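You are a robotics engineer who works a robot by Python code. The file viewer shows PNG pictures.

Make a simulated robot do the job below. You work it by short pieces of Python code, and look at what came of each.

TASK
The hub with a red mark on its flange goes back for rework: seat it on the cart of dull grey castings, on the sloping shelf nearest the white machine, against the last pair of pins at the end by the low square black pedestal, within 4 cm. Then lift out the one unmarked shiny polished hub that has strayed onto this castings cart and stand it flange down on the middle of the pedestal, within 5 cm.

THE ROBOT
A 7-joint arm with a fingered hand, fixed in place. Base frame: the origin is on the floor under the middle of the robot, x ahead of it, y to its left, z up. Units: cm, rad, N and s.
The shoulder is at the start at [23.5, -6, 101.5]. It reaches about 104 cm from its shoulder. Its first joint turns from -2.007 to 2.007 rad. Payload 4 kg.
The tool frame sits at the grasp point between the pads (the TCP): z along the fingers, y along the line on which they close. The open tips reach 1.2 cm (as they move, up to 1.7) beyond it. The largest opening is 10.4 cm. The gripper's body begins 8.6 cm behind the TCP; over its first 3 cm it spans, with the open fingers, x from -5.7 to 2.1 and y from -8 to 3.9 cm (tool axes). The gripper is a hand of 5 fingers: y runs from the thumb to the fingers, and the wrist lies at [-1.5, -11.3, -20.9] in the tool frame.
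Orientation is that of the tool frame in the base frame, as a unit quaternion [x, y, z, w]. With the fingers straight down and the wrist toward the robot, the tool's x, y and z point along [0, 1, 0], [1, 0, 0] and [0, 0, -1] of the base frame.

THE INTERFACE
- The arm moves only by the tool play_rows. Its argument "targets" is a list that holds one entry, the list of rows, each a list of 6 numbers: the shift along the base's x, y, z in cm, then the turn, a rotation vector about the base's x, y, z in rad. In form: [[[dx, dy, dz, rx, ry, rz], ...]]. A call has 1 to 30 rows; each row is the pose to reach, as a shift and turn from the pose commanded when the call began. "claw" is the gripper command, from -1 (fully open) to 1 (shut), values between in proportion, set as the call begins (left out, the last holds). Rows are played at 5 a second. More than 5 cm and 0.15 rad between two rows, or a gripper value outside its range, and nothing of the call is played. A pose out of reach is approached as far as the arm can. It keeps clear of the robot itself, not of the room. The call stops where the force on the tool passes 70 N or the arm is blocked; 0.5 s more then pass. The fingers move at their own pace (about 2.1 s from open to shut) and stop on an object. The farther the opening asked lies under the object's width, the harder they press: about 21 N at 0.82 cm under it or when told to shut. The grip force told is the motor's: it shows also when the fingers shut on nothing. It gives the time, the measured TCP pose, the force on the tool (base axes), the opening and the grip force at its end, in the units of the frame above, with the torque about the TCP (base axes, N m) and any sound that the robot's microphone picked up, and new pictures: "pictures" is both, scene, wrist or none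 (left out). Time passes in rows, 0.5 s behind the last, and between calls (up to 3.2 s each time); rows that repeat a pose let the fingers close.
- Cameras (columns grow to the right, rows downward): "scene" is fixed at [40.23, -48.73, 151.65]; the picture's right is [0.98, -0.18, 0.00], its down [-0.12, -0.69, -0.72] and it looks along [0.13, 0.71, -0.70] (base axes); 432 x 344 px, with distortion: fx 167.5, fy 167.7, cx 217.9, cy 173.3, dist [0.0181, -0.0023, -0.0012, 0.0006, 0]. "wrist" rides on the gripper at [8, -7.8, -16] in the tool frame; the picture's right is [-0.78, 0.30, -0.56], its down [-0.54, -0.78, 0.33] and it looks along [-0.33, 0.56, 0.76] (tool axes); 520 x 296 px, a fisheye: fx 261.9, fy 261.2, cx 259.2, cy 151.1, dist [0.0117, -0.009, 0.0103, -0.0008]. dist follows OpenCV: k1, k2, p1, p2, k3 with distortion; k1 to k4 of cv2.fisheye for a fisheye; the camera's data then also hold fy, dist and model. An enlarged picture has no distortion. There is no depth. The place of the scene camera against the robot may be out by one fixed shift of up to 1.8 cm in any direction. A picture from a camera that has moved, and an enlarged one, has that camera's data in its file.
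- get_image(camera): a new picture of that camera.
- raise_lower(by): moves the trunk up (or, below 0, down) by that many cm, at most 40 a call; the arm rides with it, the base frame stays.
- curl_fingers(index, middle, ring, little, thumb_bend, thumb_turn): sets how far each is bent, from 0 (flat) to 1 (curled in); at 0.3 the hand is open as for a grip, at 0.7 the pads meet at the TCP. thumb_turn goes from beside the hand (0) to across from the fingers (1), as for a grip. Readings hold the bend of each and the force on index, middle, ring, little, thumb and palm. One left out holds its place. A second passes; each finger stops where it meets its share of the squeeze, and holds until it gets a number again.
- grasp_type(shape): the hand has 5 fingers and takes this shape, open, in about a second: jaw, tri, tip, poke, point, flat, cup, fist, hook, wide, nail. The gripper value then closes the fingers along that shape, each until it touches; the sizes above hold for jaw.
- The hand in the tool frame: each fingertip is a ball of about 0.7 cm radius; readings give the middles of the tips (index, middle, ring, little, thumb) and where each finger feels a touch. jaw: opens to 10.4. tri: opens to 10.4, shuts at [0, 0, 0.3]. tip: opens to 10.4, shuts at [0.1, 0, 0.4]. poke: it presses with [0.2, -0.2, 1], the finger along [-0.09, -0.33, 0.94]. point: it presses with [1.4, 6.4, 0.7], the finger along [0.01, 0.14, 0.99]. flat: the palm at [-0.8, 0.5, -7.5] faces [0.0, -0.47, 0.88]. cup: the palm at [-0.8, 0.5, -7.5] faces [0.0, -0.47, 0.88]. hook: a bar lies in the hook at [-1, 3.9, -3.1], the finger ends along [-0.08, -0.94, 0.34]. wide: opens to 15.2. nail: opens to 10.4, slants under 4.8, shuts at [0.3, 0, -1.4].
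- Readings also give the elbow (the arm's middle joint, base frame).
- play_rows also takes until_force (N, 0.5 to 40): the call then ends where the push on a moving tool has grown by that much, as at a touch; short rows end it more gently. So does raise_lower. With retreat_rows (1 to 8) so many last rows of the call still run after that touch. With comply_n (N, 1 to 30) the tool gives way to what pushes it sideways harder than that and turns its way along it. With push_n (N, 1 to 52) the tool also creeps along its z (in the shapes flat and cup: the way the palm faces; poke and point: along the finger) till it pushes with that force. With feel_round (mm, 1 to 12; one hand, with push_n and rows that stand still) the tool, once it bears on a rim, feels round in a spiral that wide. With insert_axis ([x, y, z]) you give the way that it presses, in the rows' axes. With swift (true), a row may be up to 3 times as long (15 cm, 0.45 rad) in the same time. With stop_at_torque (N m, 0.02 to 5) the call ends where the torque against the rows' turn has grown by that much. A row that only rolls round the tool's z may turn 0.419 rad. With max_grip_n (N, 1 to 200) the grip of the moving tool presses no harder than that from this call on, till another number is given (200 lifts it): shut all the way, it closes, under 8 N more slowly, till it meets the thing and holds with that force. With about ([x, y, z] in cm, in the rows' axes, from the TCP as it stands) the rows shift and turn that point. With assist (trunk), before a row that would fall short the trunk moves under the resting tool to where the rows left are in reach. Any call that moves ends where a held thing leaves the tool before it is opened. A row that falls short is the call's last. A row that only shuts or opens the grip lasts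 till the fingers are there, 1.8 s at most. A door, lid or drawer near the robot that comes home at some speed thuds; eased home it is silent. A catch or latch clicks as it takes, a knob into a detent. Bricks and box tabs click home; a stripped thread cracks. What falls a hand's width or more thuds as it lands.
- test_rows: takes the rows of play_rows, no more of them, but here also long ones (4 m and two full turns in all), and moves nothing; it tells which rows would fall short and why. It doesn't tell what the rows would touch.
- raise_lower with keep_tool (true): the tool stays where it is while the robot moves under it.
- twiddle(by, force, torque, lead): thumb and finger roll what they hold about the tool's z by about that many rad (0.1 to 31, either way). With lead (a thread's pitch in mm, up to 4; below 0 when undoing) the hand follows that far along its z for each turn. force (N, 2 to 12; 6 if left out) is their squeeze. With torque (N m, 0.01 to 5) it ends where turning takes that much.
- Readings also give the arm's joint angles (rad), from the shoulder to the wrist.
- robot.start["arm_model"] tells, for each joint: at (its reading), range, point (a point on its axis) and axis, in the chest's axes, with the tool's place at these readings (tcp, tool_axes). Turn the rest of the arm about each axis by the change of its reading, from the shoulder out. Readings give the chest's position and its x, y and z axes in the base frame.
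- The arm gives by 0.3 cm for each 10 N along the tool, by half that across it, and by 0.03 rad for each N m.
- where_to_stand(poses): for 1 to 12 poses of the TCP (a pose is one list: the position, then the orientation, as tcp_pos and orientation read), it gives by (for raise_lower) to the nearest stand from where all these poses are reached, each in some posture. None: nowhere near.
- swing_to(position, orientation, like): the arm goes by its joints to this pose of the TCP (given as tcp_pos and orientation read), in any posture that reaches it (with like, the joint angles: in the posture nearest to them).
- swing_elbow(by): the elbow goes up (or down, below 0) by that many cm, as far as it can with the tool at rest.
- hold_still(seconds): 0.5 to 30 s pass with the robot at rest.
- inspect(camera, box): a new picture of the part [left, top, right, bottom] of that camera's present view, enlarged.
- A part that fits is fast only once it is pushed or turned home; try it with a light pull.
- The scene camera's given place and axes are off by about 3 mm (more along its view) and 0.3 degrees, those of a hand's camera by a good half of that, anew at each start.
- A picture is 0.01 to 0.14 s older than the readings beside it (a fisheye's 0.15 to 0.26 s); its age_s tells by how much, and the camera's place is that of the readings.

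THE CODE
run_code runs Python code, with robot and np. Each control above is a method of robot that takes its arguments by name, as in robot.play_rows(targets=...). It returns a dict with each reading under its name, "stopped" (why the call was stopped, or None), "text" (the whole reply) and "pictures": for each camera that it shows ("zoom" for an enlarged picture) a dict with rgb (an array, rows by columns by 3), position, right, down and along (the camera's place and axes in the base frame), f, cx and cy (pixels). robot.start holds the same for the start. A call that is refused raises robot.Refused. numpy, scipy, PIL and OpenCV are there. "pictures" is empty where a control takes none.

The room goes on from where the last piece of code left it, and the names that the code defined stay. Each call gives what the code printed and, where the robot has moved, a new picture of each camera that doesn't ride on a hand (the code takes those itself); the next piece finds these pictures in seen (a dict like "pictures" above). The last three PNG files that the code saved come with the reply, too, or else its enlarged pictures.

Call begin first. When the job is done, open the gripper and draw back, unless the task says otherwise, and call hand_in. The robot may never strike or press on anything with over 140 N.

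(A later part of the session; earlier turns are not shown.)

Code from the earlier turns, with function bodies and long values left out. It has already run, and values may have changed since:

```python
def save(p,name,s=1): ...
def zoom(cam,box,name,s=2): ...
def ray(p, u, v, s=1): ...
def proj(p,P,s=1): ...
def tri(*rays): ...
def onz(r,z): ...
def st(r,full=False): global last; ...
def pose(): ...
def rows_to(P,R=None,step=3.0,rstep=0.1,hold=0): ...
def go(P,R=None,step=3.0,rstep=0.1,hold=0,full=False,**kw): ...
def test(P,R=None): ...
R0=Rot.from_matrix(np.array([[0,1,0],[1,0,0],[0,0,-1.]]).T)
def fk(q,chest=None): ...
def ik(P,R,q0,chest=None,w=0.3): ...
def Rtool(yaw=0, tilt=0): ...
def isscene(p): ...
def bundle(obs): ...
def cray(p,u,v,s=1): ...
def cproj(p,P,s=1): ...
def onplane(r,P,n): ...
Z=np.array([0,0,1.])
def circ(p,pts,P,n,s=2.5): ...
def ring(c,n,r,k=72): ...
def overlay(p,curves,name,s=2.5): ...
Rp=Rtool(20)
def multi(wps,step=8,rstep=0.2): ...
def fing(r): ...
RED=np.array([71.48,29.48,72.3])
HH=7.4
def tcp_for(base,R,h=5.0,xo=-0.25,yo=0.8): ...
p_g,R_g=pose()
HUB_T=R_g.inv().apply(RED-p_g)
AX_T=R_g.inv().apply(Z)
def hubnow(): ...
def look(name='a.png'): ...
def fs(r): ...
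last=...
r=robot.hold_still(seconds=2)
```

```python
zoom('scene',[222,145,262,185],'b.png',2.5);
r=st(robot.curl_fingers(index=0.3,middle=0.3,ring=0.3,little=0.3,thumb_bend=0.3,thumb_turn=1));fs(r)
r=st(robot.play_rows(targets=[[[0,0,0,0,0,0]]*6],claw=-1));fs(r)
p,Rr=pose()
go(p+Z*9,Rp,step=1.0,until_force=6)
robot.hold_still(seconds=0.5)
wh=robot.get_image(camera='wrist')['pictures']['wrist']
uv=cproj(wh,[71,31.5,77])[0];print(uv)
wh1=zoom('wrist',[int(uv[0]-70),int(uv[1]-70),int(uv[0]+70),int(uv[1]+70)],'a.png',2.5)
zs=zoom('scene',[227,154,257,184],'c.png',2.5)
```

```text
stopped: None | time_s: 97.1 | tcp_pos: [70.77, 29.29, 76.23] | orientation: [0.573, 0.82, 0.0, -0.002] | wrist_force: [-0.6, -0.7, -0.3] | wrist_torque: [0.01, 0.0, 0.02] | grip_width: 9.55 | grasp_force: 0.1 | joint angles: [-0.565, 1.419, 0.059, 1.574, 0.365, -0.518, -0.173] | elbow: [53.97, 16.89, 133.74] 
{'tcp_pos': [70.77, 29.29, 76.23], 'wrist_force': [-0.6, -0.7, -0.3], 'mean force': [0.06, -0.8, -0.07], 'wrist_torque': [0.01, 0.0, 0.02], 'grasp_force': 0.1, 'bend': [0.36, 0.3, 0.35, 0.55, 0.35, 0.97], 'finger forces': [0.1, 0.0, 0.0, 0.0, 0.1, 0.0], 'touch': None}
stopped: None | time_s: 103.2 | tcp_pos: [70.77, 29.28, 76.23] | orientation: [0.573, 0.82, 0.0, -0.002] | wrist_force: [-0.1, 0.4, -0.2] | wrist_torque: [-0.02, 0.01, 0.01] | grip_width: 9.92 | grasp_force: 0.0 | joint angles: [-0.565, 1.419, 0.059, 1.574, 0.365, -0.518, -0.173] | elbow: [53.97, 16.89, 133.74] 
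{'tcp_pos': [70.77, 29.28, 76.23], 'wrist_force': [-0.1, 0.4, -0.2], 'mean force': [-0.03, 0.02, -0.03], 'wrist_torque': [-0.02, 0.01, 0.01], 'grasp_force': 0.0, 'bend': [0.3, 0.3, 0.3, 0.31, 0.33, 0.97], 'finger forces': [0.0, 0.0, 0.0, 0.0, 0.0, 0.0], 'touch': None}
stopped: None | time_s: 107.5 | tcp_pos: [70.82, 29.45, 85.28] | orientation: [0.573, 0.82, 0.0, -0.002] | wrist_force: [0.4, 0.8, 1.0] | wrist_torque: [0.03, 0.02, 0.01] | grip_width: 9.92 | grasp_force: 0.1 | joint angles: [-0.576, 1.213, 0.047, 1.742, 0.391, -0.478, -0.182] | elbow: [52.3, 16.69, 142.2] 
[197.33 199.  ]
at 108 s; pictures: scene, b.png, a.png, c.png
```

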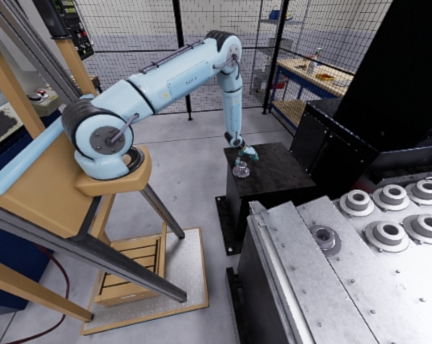

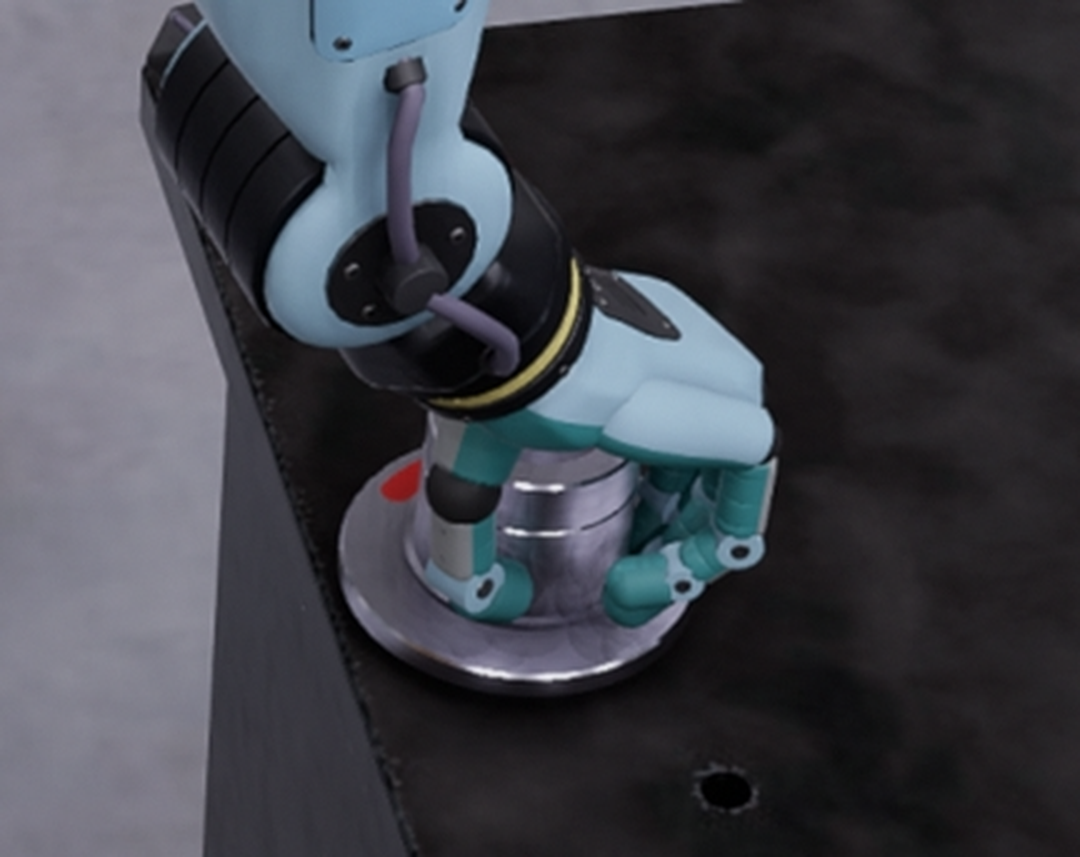

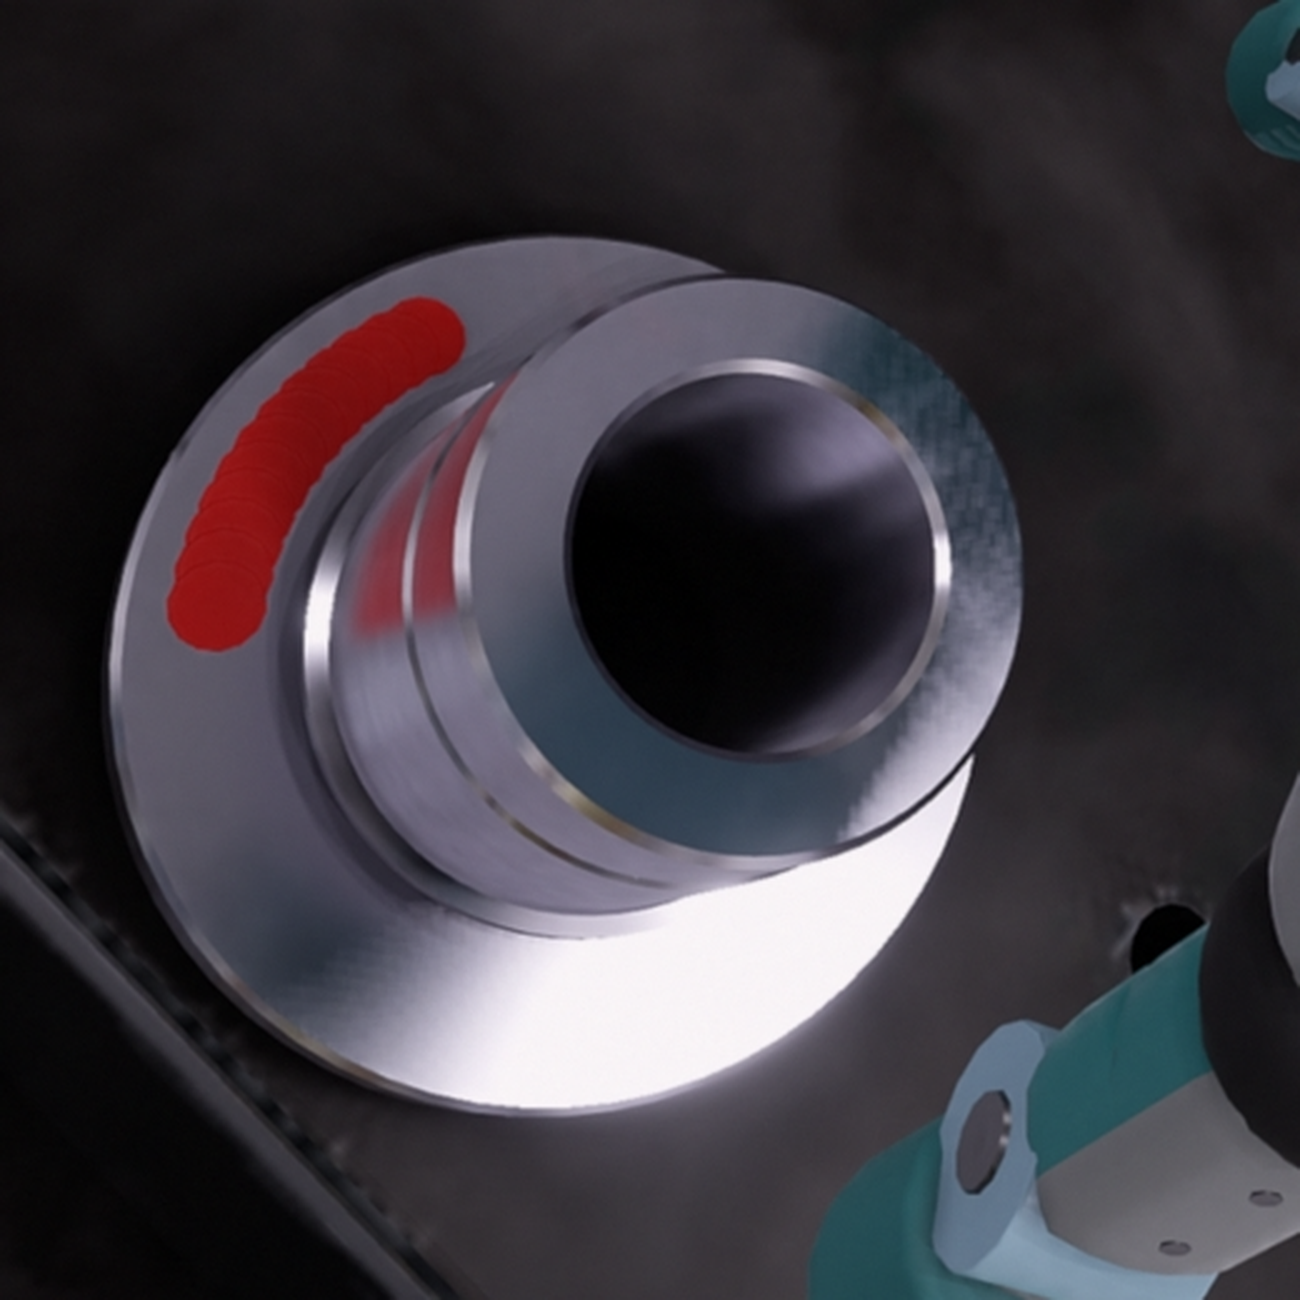

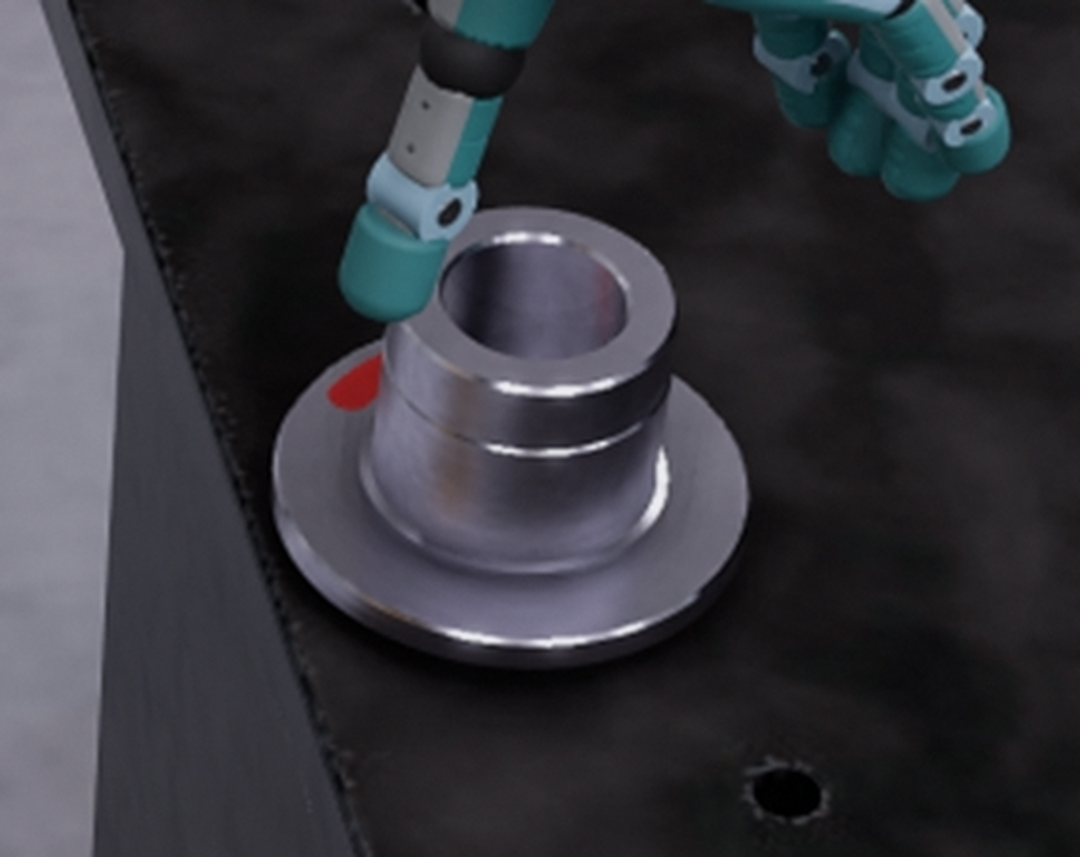

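```python
print('outer',circ(wh1,[(453,560),(745,272),(1023,570),(760,870),(560,330),(545,780),(950,790)],np.array([0,0,79.7]),Z))
print('scene',circ(zs,[(383,305),(528,206),(676,305),(535,400)],np.array([0,0,79.7]),Z))
RED=circ(wh1,[(453,560),(745,272),(1023,570),(760,870),(560,330),(545,780),(950,790)],np.array([0,0,79.7]),Z)[0]; RED[2]=72.3
Pp=tcp_for(RED,Rp,h=4.7,xo=-0.15,yo=0.9);print(Pp)
go(Pp+Z*6,Rp,step=1.5,claw=-1)
go(Pp,Rp,step=0.5,until_force=5)
r=st(robot.play_rows(targets=[[[0,0,0,0,0,0]]*12],claw=1));fing(r)
```

```text
outer (array([70.45, 31.87, 79.7 ]), np.float64(3.32), array([-0.  ,  0.01, -0.05, -0.  ,  0.01, -0.02,  0.06]))
scene (array([70.33, 31.83, 79.7 ]), np.float64(3.36), array([-0.01,  0.01, -0.01,  0.01]))
[69.56 31.7  77.  ]
stopped: None | time_s: 109.0 | tcp_pos: [69.53, 31.61, 83.09] | orientation: [0.576, 0.817, 0.0, 0.002] | wrist_force: [-0.7, -0.3, 0.4] | wrist_torque: [0.0, 0.01, 0.02] | grip_width: 9.92 | grasp_force: 0.1 | joint angles: [-0.639, 1.267, 0.035, 1.696, 0.456, -0.497, -0.18] | elbow: [51.4, 19.07, 140.39] 
stopped: None | time_s: 112.1 | tcp_pos: [69.74, 31.58, 76.91] | orientation: [0.573, 0.819, 0.001, 0.002] | wrist_force: [-0.7, 0.0, 0.7] | wrist_torque: [-0.02, -0.02, 0.0] | grip_width: 9.92 | grasp_force: 0.1 | joint angles: [-0.632, 1.407, 0.042, 1.576, 0.429, -0.515, -0.173] | elbow: [52.5, 19.41, 134.47] 
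stopped: None | time_s: 116.0 | tcp_pos: [69.75, 31.57, 76.96] | orientation: [0.572, 0.821, -0.001, 0.0] | wrist_force: [1.2, 0.6, 1.9] | wrist_torque: [-0.1, 0.14, -0.01] | grip_width: 6.33 | grasp_force: 20.5 | joint angles: [-0.632, 1.405, 0.04, 1.574, 0.431, -0.506, -0.176] | elbow: [52.53, 19.14, 134.45] 
{'tcp_pos': [69.75, 31.57, 76.96], 'mean force': [0.3, 0.29, 1.21], 'wrist_torque': [-0.1, 0.14, -0.01], 'grip_width': 6.33, 'bend': [0.34, 0.44, 0.42, 0.43, 0.58, 1.0], 'finger forces': [16.1, 7.0, 0.0, 0.1, 20.4, 0.0], 'fingertips': [[0.59, 5.31, 0.48], [-1.1, 4.07, 0.3], [-2.8, 4.25, 0.03], [-4.32, 4.39, -1.28], [-0.02, -3.39, 0.21]], 'touch': [[0.76, 3.73, -3.3], [-0.99, 3.73, 0.41], None, None, [0.02, -2.89, 0.26]]}
at 116 s; pictures: scene
```

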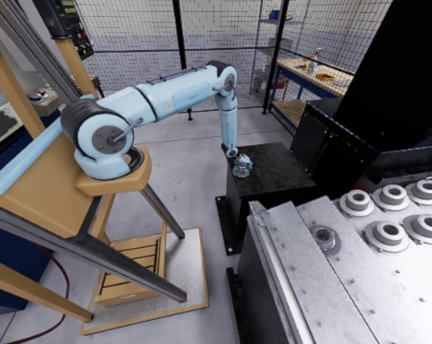

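```python
def rel(d,n=5,hold=3,rv=(0,0,0),**kw):
    global last
    v=np.r_[d,rv].astype(float)
    rows=[list(v*(i+1)/n) for i in range(n)]+[list(v)]*hold
    r=robot.play_rows(targets=[rows],**kw); last=r
    if r['stopped']: print('STOPPED',r['stopped'])
    fs(r); return r
rel([2,0,0],n=8)
rel([0,0,0.2],n=2)
rel([2,0,0],n=8)
rel([0,0,0.2],n=2)
rel([2,0,0],n=8)
rel([0,0,0.15],n=2)
rel([2,0,0],n=8)
zoom('scene',[227,145,267,185],'b.png',2.5);
```

```text
{'tcp_pos': [71.22, 31.59, 76.93], 'wrist_force': [-6.9, 0.7, 3.7], 'mean force': [-6.05, 0.52, 4.23], 'wrist_torque': [-0.07, 0.05, -0.09], 'grasp_force': 20.9, 'bend': [0.35, 0.44, 0.42, 0.43, 0.55, 0.99], 'finger forces': [8.7, 6.5, 0.0, 0.1, 19.9, 0.1], 'touch': [[0.73, 3.6, -3.3], [-0.98, 3.68, 0.4], None, None, [0.05, -2.99, 0.32]]}
{'tcp_pos': [71.32, 31.75, 76.99], 'wrist_force': [-5.6, 0.6, 2.9], 'mean force': [-4.88, 1.05, 1.59], 'wrist_torque': [-0.06, 0.07, -0.04], 'grasp_force': 21.1, 'bend': [0.35, 0.44, 0.42, 0.43, 0.55, 1.0], 'finger forces': [8.4, 7.5, 0.1, 0.0, 19.2, 0.0], 'touch': [[0.75, 3.68, -3.2], [-0.95, 3.72, 0.42], None, None, [0.07, -2.78, 0.35]]}
{'tcp_pos': [73.34, 31.65, 76.9], 'wrist_force': [-5.6, -0.3, 0.4], 'mean force': [-4.69, -0.08, 0.78], 'wrist_torque': [-0.04, 0.08, 0.01], 'grasp_force': 20.7, 'bend': [0.35, 0.43, 0.42, 0.43, 0.56, 1.0], 'finger forces': [7.8, 7.0, 0.0, 0.0, 18.4, 0.1], 'touch': [[0.68, 3.72, -3.19], [-0.92, 3.68, 0.54], None, None, [-0.03, -2.79, 0.29]]}
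{'tcp_pos': [73.32, 31.64, 76.93], 'wrist_force': [-2.1, 1.4, -3.3], 'mean force': [-3.03, 0.67, -3.32], 'wrist_torque': [-0.06, 0.05, 0.01], 'grasp_force': 21.5, 'bend': [0.35, 0.43, 0.42, 0.43, 0.56, 1.0], 'finger forces': [7.9, 7.6, 0.0, 0.0, 17.5, 0.0], 'touch': [[0.68, 3.77, -3.24], [-0.93, 3.65, 0.53], None, None, [0.04, -2.78, 0.22]]}
{'tcp_pos': [75.21, 31.65, 76.99], 'wrist_force': [-3.8, 0.3, -2.9], 'mean force': [-3.27, 0.86, -3.04], 'wrist_torque': [-0.1, 0.08, -0.02], 'grasp_force': 21.5, 'bend': [0.35, 0.43, 0.42, 0.43, 0.55, 1.0], 'finger forces': [7.9, 7.2, 0.0, 0.0, 17.5, 0.1], 'touch': [[0.72, 3.86, -3.22], [-0.97, 3.78, 0.57], None, None, [0.07, -2.74, 0.28]]}
{'tcp_pos': [75.22, 31.65, 77.01], 'wrist_force': [-4.0, 0.9, -4.5], 'mean force': [-3.72, 1.25, -4.48], 'wrist_torque': [-0.07, 0.09, 0.01], 'grasp_force': 21.2, 'bend': [0.35, 0.43, 0.42, 0.43, 0.55, 1.0], 'finger forces': [7.3, 7.4, 0.1, 0.0, 17.3, 0.1], 'touch': [[0.62, 3.75, -3.23], [-1.03, 3.67, 0.52], None, None, [0.11, -2.8, 0.28]]}
{'tcp_pos': [77.15, 31.63, 77.2], 'wrist_force': [-4.4, 0.8, -2.7], 'mean force': [-4.32, 0.09, -2.7], 'wrist_torque': [-0.09, 0.13, -0.01], 'grasp_force': 21.2, 'bend': [0.35, 0.43, 0.42, 0.43, 0.55, 1.0], 'finger forces': [7.1, 7.4, 0.0, 0.0, 18.0, 0.0], 'touch': [[0.69, 3.8, -3.14], [-0.94, 3.69, 0.49], None, None, [0.04, -2.77, 0.27]]}
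at 129 s; pictures: scene, b.png
```

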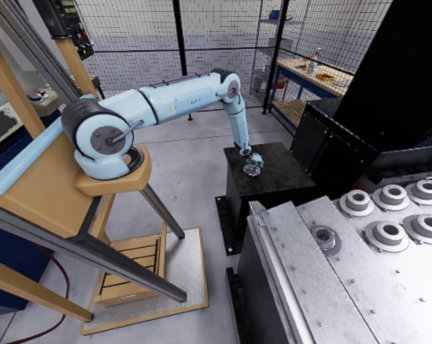

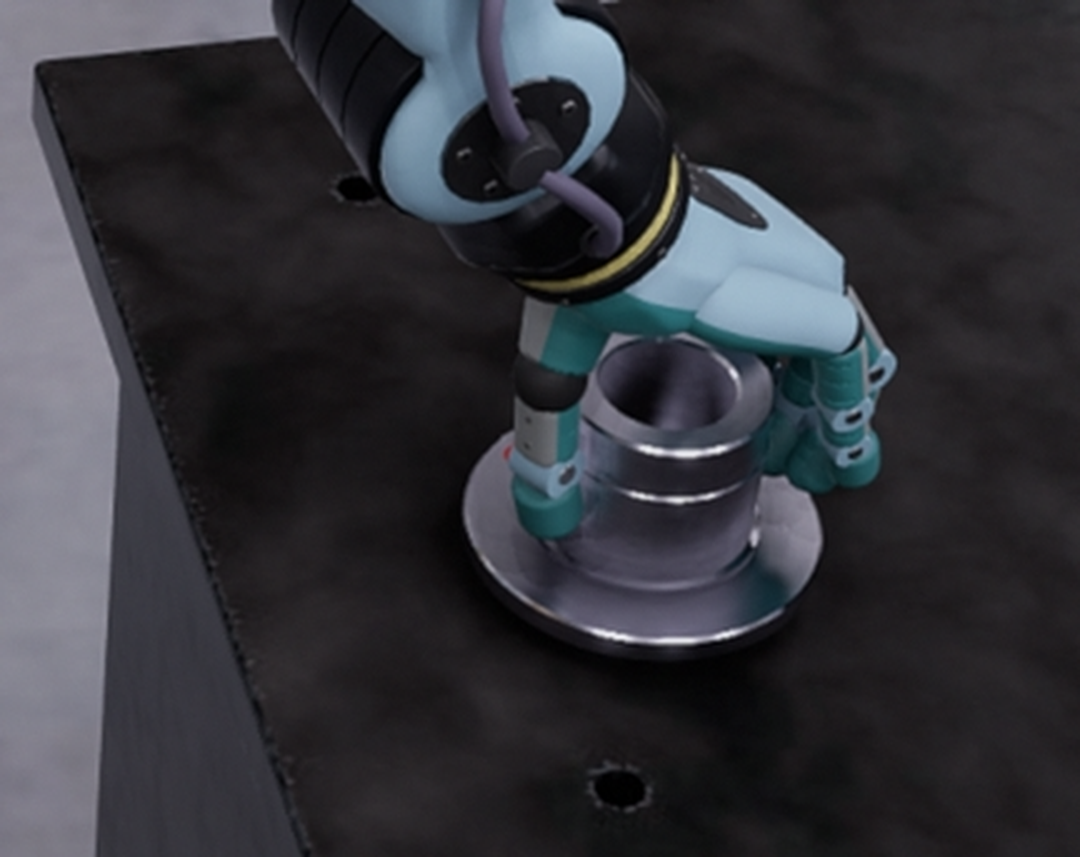

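```python
rel([0,0,0.3],n=2)
rel([1.5,0,0],n=6,hold=6)
rel([0,0,0.15],n=2)
rel([1.5,0,0],n=6,hold=6)
rel([0,0,0.15],n=2)
rel([1.5,0,0],n=6,hold=6)
zoom('scene',[232,145,272,185],'b.png',2.5);
```

```text
{'tcp_pos': [77.44, 31.72, 77.27], 'wrist_force': [-2.0, -0.3, -12.3], 'mean force': [-1.37, 0.53, -10.68], 'wrist_torque': [-0.09, 0.25, -0.03], 'grasp_force': 21.3, 'bend': [0.34, 0.42, 0.42, 0.43, 0.53, 1.0], 'finger forces': [7.2, 8.2, 0.0, 0.0, 17.0, 0.0], 'touch': [[0.72, 3.89, -3.07], [-0.98, 3.84, 0.49], None, None, [-0.01, -2.65, 0.28]]}
{'tcp_pos': [79.08, 31.63, 77.44], 'wrist_force': [-2.4, 0.4, -11.1], 'mean force': [-2.2, 0.22, -10.89], 'wrist_torque': [-0.09, 0.2, -0.02], 'grasp_force': 21.0, 'bend': [0.34, 0.42, 0.42, 0.43, 0.53, 1.0], 'finger forces': [7.0, 8.2, 0.1, 0.0, 17.0, 0.1], 'touch': [[0.7, 3.93, -2.94], [-1.0, 3.78, 0.5], None, None, [-0.05, -2.72, 0.34]]}
{'tcp_pos': [79.03, 31.77, 77.41], 'wrist_force': [-1.3, -0.9, -12.3], 'mean force': [-1.7, -0.25, -12.13], 'wrist_torque': [-0.1, 0.17, -0.01], 'grasp_force': 21.3, 'bend': [0.34, 0.42, 0.42, 0.43, 0.53, 1.0], 'finger forces': [6.4, 8.4, 0.0, 0.0, 16.7, 0.1], 'touch': [[0.72, 3.86, -2.82], [-1.03, 3.76, 0.56], None, None, [0.02, -2.67, 0.33]]}
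{'tcp_pos': [80.43, 31.65, 77.72], 'wrist_force': [-1.2, -0.8, -12.0], 'mean force': [-1.46, -0.44, -12.53], 'wrist_torque': [-0.08, 0.15, 0.02], 'grasp_force': 20.3, 'bend': [0.36, 0.42, 0.42, 0.43, 0.54, 1.0], 'finger forces': [4.9, 9.8, 0.1, 0.0, 16.1, 0.0], 'touch': [[0.59, 3.96, -2.57], [-0.91, 3.88, 0.47], None, None, [0.01, -2.62, 0.31]]}
{'tcp_pos': [80.65, 31.64, 77.94], 'wrist_force': [-0.9, 0.1, -12.4], 'mean force': [-1.0, -0.26, -12.29], 'wrist_torque': [-0.06, 0.18, -0.01], 'grasp_force': 20.7, 'bend': [0.35, 0.42, 0.42, 0.43, 0.54, 1.0], 'finger forces': [4.9, 10.1, 0.1, 0.0, 15.6, 0.0], 'touch': [[0.65, 4.0, -2.27], [-0.91, 3.92, 0.55], None, None, [-0.02, -2.61, 0.32]]}
{'tcp_pos': [81.9, 31.65, 77.99], 'wrist_force': [-1.5, -0.5, -10.6], 'mean force': [-1.98, -0.38, -10.77], 'wrist_torque': [-0.07, 0.16, -0.02], 'grasp_force': 20.7, 'bend': [0.35, 0.42, 0.42, 0.43, 0.54, 1.0], 'finger forces': [4.7, 9.7, 0.0, 0.0, 16.3, 0.0], 'touch': [[0.64, 4.07, -2.31], [-0.95, 3.82, 0.47], None, None, [-0.04, -2.6, 0.29]]}
at 140 s; pictures: scene, b.png
```

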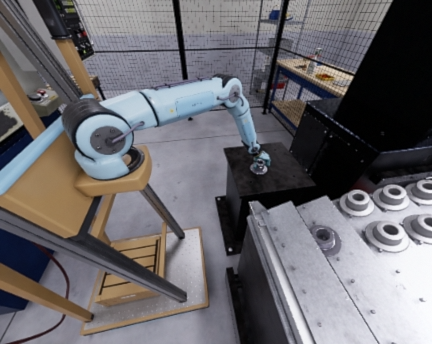

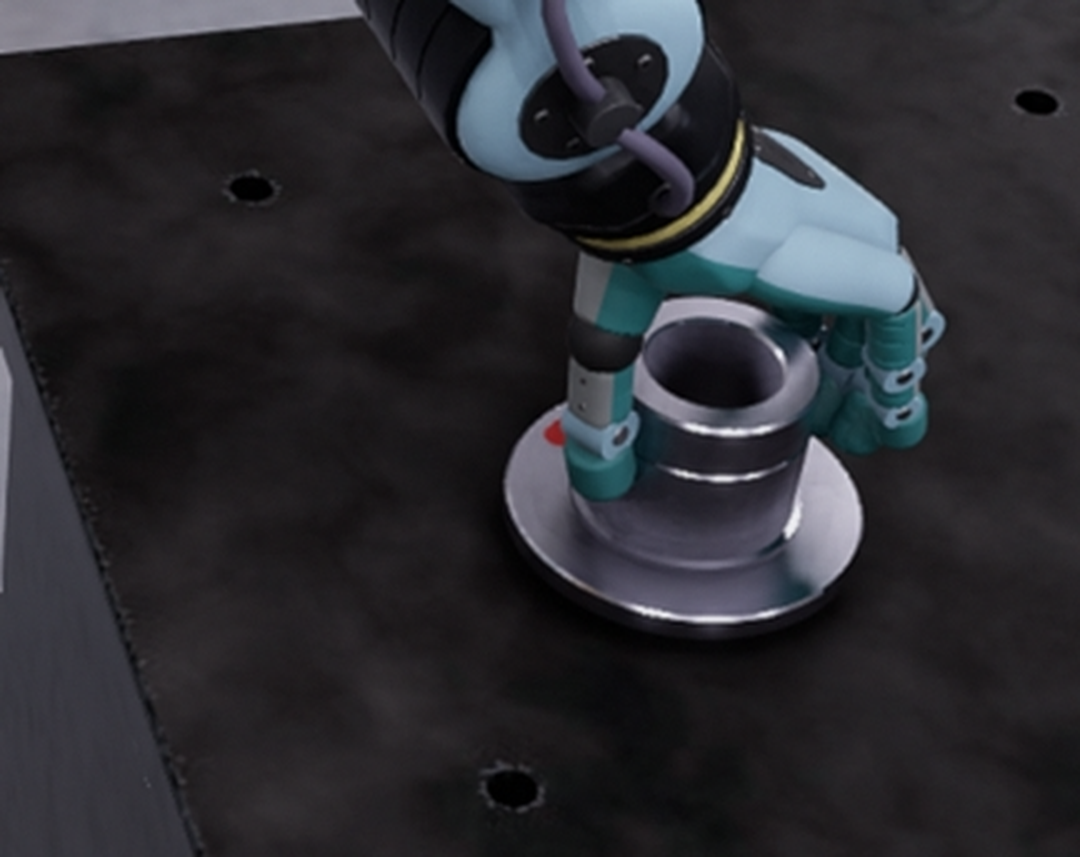

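```python
rel([0,0,-0.4],n=2)
r=st(robot.play_rows(targets=[[[0,0,0,0,0,0]]*6],claw=-1));fs(r)
p,Rr=pose()
go(p+Z*8,Rp,step=1.0)
go(p+Z*9+np.array([2.5,-0.5,0]),R0,step=1.0,rstep=0.07)
r=st(robot.play_rows(targets=[[[0,0,0,0,0,0]]*8],claw=0.45));fing(r)
wh=robot.get_image(camera='wrist')['pictures']['wrist']
uv=cproj(wh,[82.5,32,78])[0];print(uv)
wh1=zoom('wrist',[int(uv[0]-60),int(uv[1]-90),int(uv[0]+80),int(uv[1]+50)],'a.png',2.5)
zs=zoom('scene',[240,140,282,182],'c.png',2.5)
```

```text
{'tcp_pos': [82.03, 31.67, 78.02], 'wrist_force': [-2.4, -1.8, -4.2], 'mean force': [-3.12, -1.11, -3.7], 'wrist_torque': [-0.08, 0.12, -0.03], 'grasp_force': 21.1, 'bend': [0.35, 0.42, 0.42, 0.43, 0.54, 1.0], 'finger forces': [5.2, 9.6, 0.0, 0.0, 17.3, 0.1], 'touch': [[0.56, 4.18, -2.34], [-0.89, 3.91, 0.52], None, None, [0.0, -2.6, 0.26]]}
stopped: None | time_s: 147.7 | tcp_pos: [82.1, 31.53, 78.08] | orientation: [0.572, 0.82, 0.0, 0.001] | wrist_force: [-0.9, 0.9, -1.1] | wrist_torque: [0.01, -0.02, -0.02] | grip_width: 9.65 | grasp_force: 0.1 | joint angles: [-0.576, 1.485, -0.058, 1.203, 0.445, -0.197, -0.227] | elbow: [53.86, 16.74, 131.03] 
{'tcp_pos': [82.1, 31.53, 78.08], 'wrist_force': [-0.9, 0.9, -1.1], 'mean force': [0.14, 0.13, -0.46], 'wrist_torque': [0.01, -0.02, -0.02], 'grasp_force': 0.1, 'bend': [0.31, 0.3, 0.3, 0.3, 0.33, 0.97], 'finger forces': [0.0, 0.0, 0.0, 0.1, 0.1, 0.0], 'touch': None}
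stopped: None | time_s: 150.0 | tcp_pos: [81.98, 31.63, 85.73] | orientation: [0.573, 0.819, 0.0, 0.001] | wrist_force: [0.3, -1.3, 0.4] | wrist_torque: [0.02, -0.01, 0.03] | grip_width: 9.65 | grasp_force: 0.1 | joint angles: [-0.585, 1.316, -0.068, 1.354, 0.442, -0.176, -0.223] | elbow: [53.14, 16.94, 138.26] 
stopped: None | time_s: 151.5 | tcp_pos: [84.65, 31.28, 86.96] | orientation: [0.705, 0.709, 0.003, -0.003] | wrist_force: [-0.5, 0.3, 0.3] | wrist_torque: [0.0, 0.01, 0.02] | grip_width: 9.65 | grasp_force: 0.0 | joint angles: [-0.892, 1.421, -0.567, 1.251, 0.873, 0.084, 0.068] | elbow: [46.25, 25.81, 134.3] 
stopped: None | time_s: 154.9 | tcp_pos: [84.74, 31.15, 86.93] | orientation: [0.708, 0.707, 0.001, -0.002] | wrist_force: [0.6, -0.5, -0.1] | wrist_torque: [-0.02, -0.02, 0.0] | grip_width: 2.65 | grasp_force: 0.1 | joint angles: [-0.901, 1.428, -0.586, 1.246, 0.878, 0.098, 0.08] | elbow: [46.15, 25.93, 133.63] 
{'tcp_pos': [84.74, 31.15, 86.93], 'mean force': [-0.06, -0.11, -0.15], 'wrist_torque': [-0.02, -0.02, 0.0], 'grip_width': 2.65, 'bend': [0.59, 0.59, 0.59, 0.59, 0.6, 1.0], 'finger forces': [0.0, 0.0, 0.0, 0.0, 0.1, 0.0], 'fingertips': [[0.53, 2.08, 0.36], [-1.06, 2.16, 0.36], [-2.77, 2.18, 0.0], [-4.29, 2.45, -1.18], [0.02, -2.2, 0.27]], 'touch': None}
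[192.33 231.36]
at 155 s; pictures: scene, a.png, c.png
```

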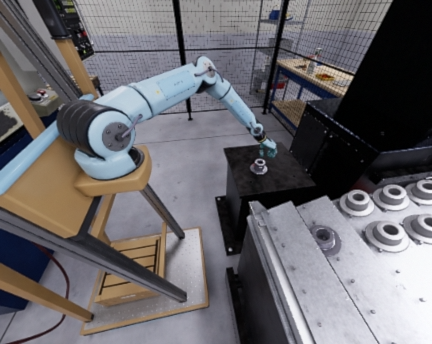

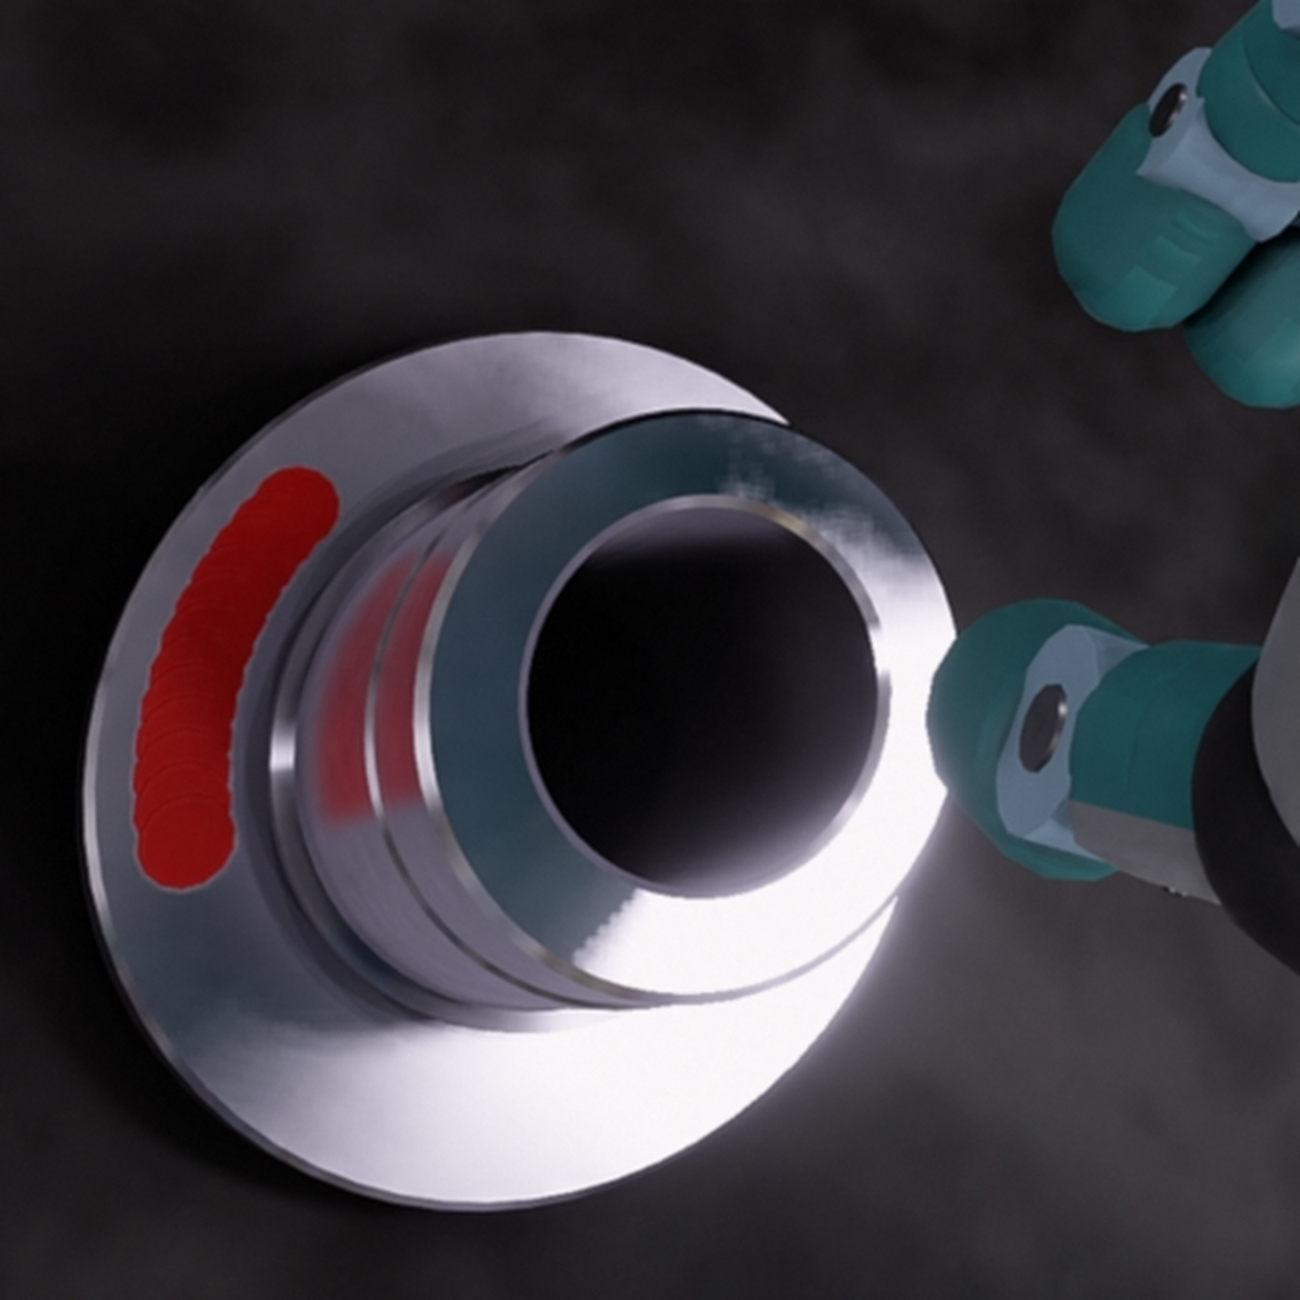

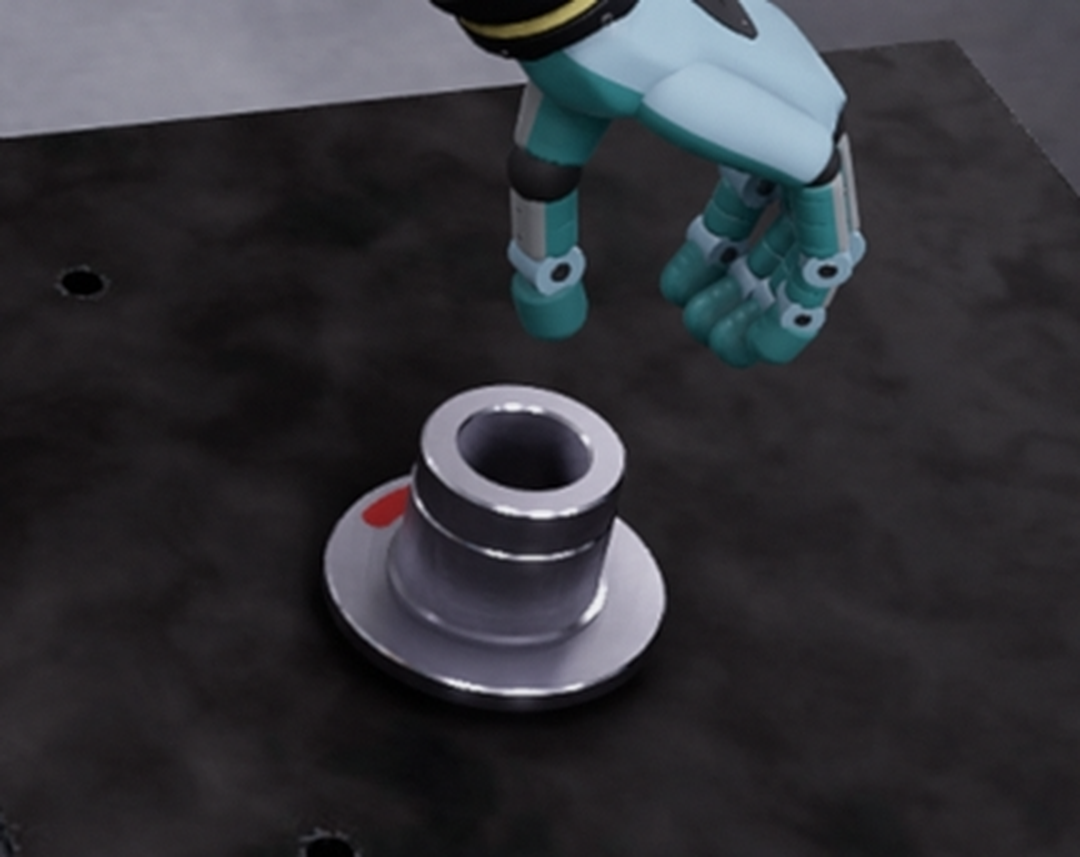

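```python
c1=circ(wh1,[(413,720),(720,409),(690,1005),(520,468),(500,940),(890,905),(900,520)],np.array([0,0,79.7]),Z);print(c1)
print(circ(wh1,[(526,700),(705,505),(878,690),(700,897)],np.array([0,0,79.55]),Z))
print('scene',circ(zs,[(420,447),(515,383),(627,457),(530,518)],np.array([0,0,79.7]),Z))
RED=c1[0].copy(); RED[2]=72.3
Pp=tcp_for(RED,R0,h=4.4,xo=0.0,yo=-2.5);print(Pp)
go(Pp+Z*5.5,R0,step=1.5)
go(Pp,R0,step=0.4,until_force=4); fs(last)
zoom('scene',[240,143,276,179],'b.png',2.5);
```

```text
(array([83.02, 32.05, 79.7 ]), np.float64(3.3), array([-0.06,  0.02, -0.02,  0.05,  0.02,  0.04, -0.05]))
(array([83.07, 31.93, 79.55]), np.float64(2.16), array([-0.03,  0.03, -0.03,  0.03]))
scene (array([83.11, 32.14, 79.7 ]), np.float64(3.36), array([-0.03,  0.03, -0.03,  0.03]))
[85.52 32.05 76.7 ]
stopped: None | time_s: 156.2 | tcp_pos: [85.53, 32.15, 82.3] | orientation: [0.708, 0.707, 0.001, -0.002] | wrist_force: [-0.5, 0.3, -0.1] | wrist_torque: [0.0, -0.02, 0.01] | grip_width: 2.65 | grasp_force: 0.1 | joint angles: [-0.909, 1.569, -0.658, 1.098, 0.899, 0.148, 0.169] | elbow: [46.26, 25.84, 128.1] 
stopped: None | time_s: 159.6 | tcp_pos: [85.35, 31.93, 76.77] | orientation: [0.708, 0.706, -0.004, 0.0] | wrist_force: [0.1, 0.2, 0.5] | wrist_torque: [-0.04, 0.05, 0.01] | grip_width: 2.65 | grasp_force: 0.1 | joint angles: [-0.909, 1.717, -0.737, 0.955, 0.911, 0.182, 0.274] | elbow: [45.88, 24.95, 122.3] 
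{'tcp_pos': [85.35, 31.93, 76.77], 'wrist_force': [0.1, 0.2, 0.5], 'mean force': None, 'wrist_torque': [-0.04, 0.05, 0.01], 'grasp_force': 0.1, 'bend': [0.59, 0.59, 0.59, 0.59, 0.6, 1.0], 'finger forces': [0.0, 0.1, 0.0, 0.0, 0.0, 0.0], 'touch': None}
at 160 s; pictures: scene, b.png
```

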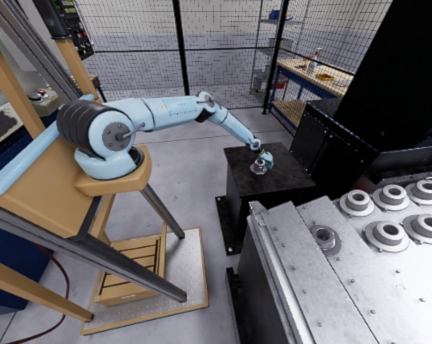

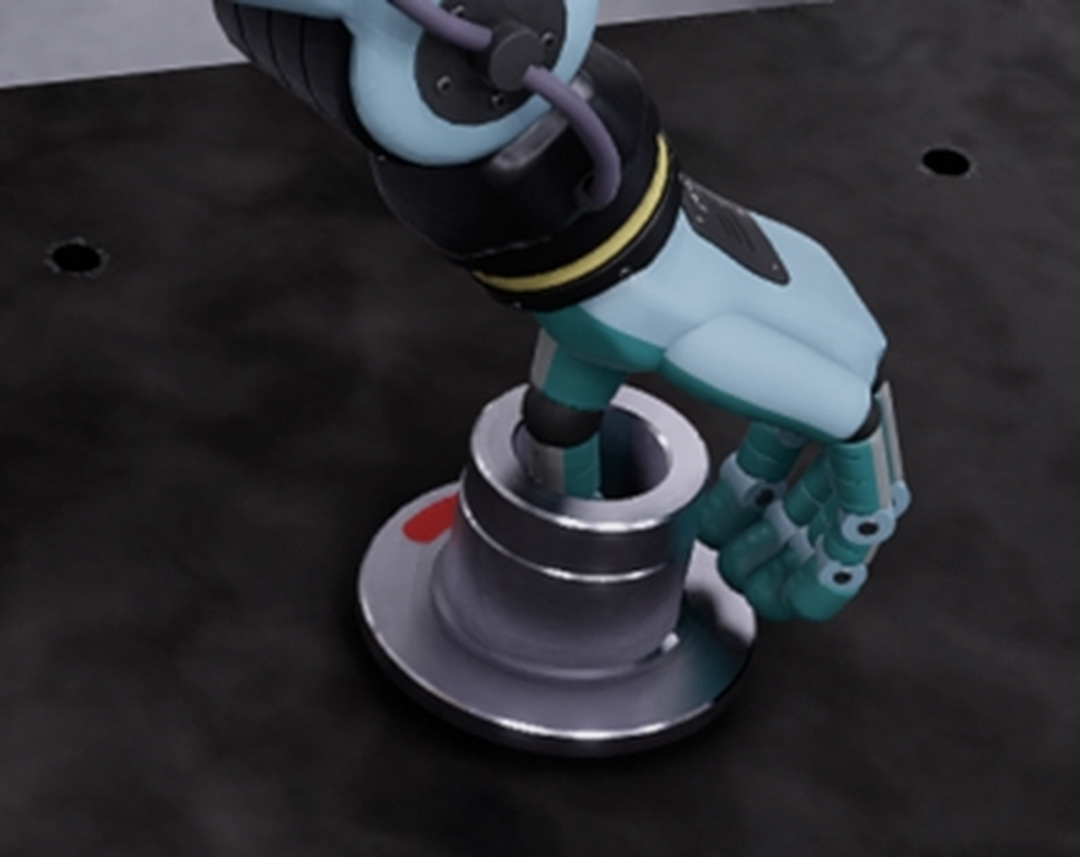

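```python
r=st(robot.play_rows(targets=[[[0,0,0,0,0,0]]*10],claw=1));fing(r)
p_g,R_g=pose()
HUB_T=R_g.inv().apply(RED-p_g); AX_T=R_g.inv().apply(Z);print(HUB_T,AX_T)
for i in range(4):
    rel([0,0,0.5],n=3,hold=3)
zoom('scene',[240,143,276,179],'b.png',2.5);wg=look()
```

```text
stopped: None | time_s: 162.8 | tcp_pos: [85.35, 31.9, 76.76] | orientation: [0.709, 0.705, -0.003, 0.002] | wrist_force: [-0.8, -0.6, 1.1] | wrist_torque: [-0.01, -0.06, -0.06] | grip_width: 0.26 | grasp_force: 20.9 | joint angles: [-0.911, 1.719, -0.74, 0.955, 0.911, 0.182, 0.279] | elbow: [45.85, 25.13, 122.24] 
{'tcp_pos': [85.35, 31.9, 76.76], 'mean force': [-0.48, 0.5, 0.45], 'wrist_torque': [-0.01, -0.06, -0.06], 'grip_width': 0.26, 'bend': [0.65, 0.68, 0.71, 0.71, 0.68, 1.0], 'finger forces': [12.3, 6.6, 0.1, 0.1, 20.0, 0.0], 'fingertips': [[0.82, 1.14, 0.49], [-1.17, 1.03, 0.37], [-2.74, 0.32, -0.01], [-4.14, 0.64, -1.18], [0.01, -1.06, 0.26]], 'touch': [[0.78, 0.73, 0.48], [-0.98, 0.57, 0.39], None, None, [0.02, -0.54, 0.33]]}
[ 0.17 -2.33  4.46] [-0.01 -0.   -1.  ]
{'tcp_pos': [85.35, 31.89, 76.77], 'wrist_force': [-1.7, -0.5, -8.9], 'mean force': [-0.93, -0.4, -7.92], 'wrist_torque': [-0.02, -0.03, -0.05], 'grasp_force': 21.1, 'bend': [0.65, 0.68, 0.71, 0.71, 0.68, 1.0], 'finger forces': [12.1, 5.4, 0.0, 0.0, 18.6, 0.1], 'touch': [[0.91, 0.62, 0.47], [-1.01, 0.47, 0.43], None, None, [-0.08, -0.52, 0.3]]}
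{'tcp_pos': [85.49, 31.82, 77.23], 'wrist_force': [-1.7, 1.6, -12.6], 'mean force': [-0.69, 1.44, -12.38], 'wrist_torque': [-0.03, -0.08, -0.1], 'grasp_force': 21.6, 'bend': [0.66, 0.68, 0.71, 0.71, 0.68, 1.0], 'finger forces': [13.0, 4.7, 0.2, 0.0, 19.9, 0.0], 'touch': [[1.12, 0.51, 0.49], [-0.87, 0.52, 0.36], None, None, [0.1, -0.68, 0.28]]}
{'tcp_pos': [85.6, 31.88, 78.18], 'wrist_force': [-0.1, 0.1, -13.4], 'mean force': [-0.29, 0.45, -12.98], 'wrist_torque': [-0.01, -0.13, -0.01], 'grasp_force': 21.1, 'bend': [0.67, 0.68, 0.71, 0.71, 0.69, 1.0], 'finger forces': [11.6, 6.2, 0.1, 0.0, 19.6, 0.0], 'touch': [[0.72, 0.55, 0.48], [-1.06, 0.41, 0.5], None, None, [0.02, -0.57, 0.32]]}
{'tcp_pos': [85.62, 31.87, 78.61], 'wrist_force': [-0.1, -0.6, -15.8], 'mean force': [-0.57, -0.03, -15.97], 'wrist_torque': [0.04, -0.32, -0.06], 'grasp_force': 20.6, 'bend': [0.67, 0.67, 0.71, 0.71, 0.68, 1.0], 'finger forces': [13.6, 7.0, 0.1, 0.1, 23.1, 0.0], 'touch': [[0.72, 0.61, 0.65], [-0.91, 0.61, 0.51], None, None, [0.03, -0.62, 0.24]]}
at 169 s; pictures: scene, b.png, a.png
```

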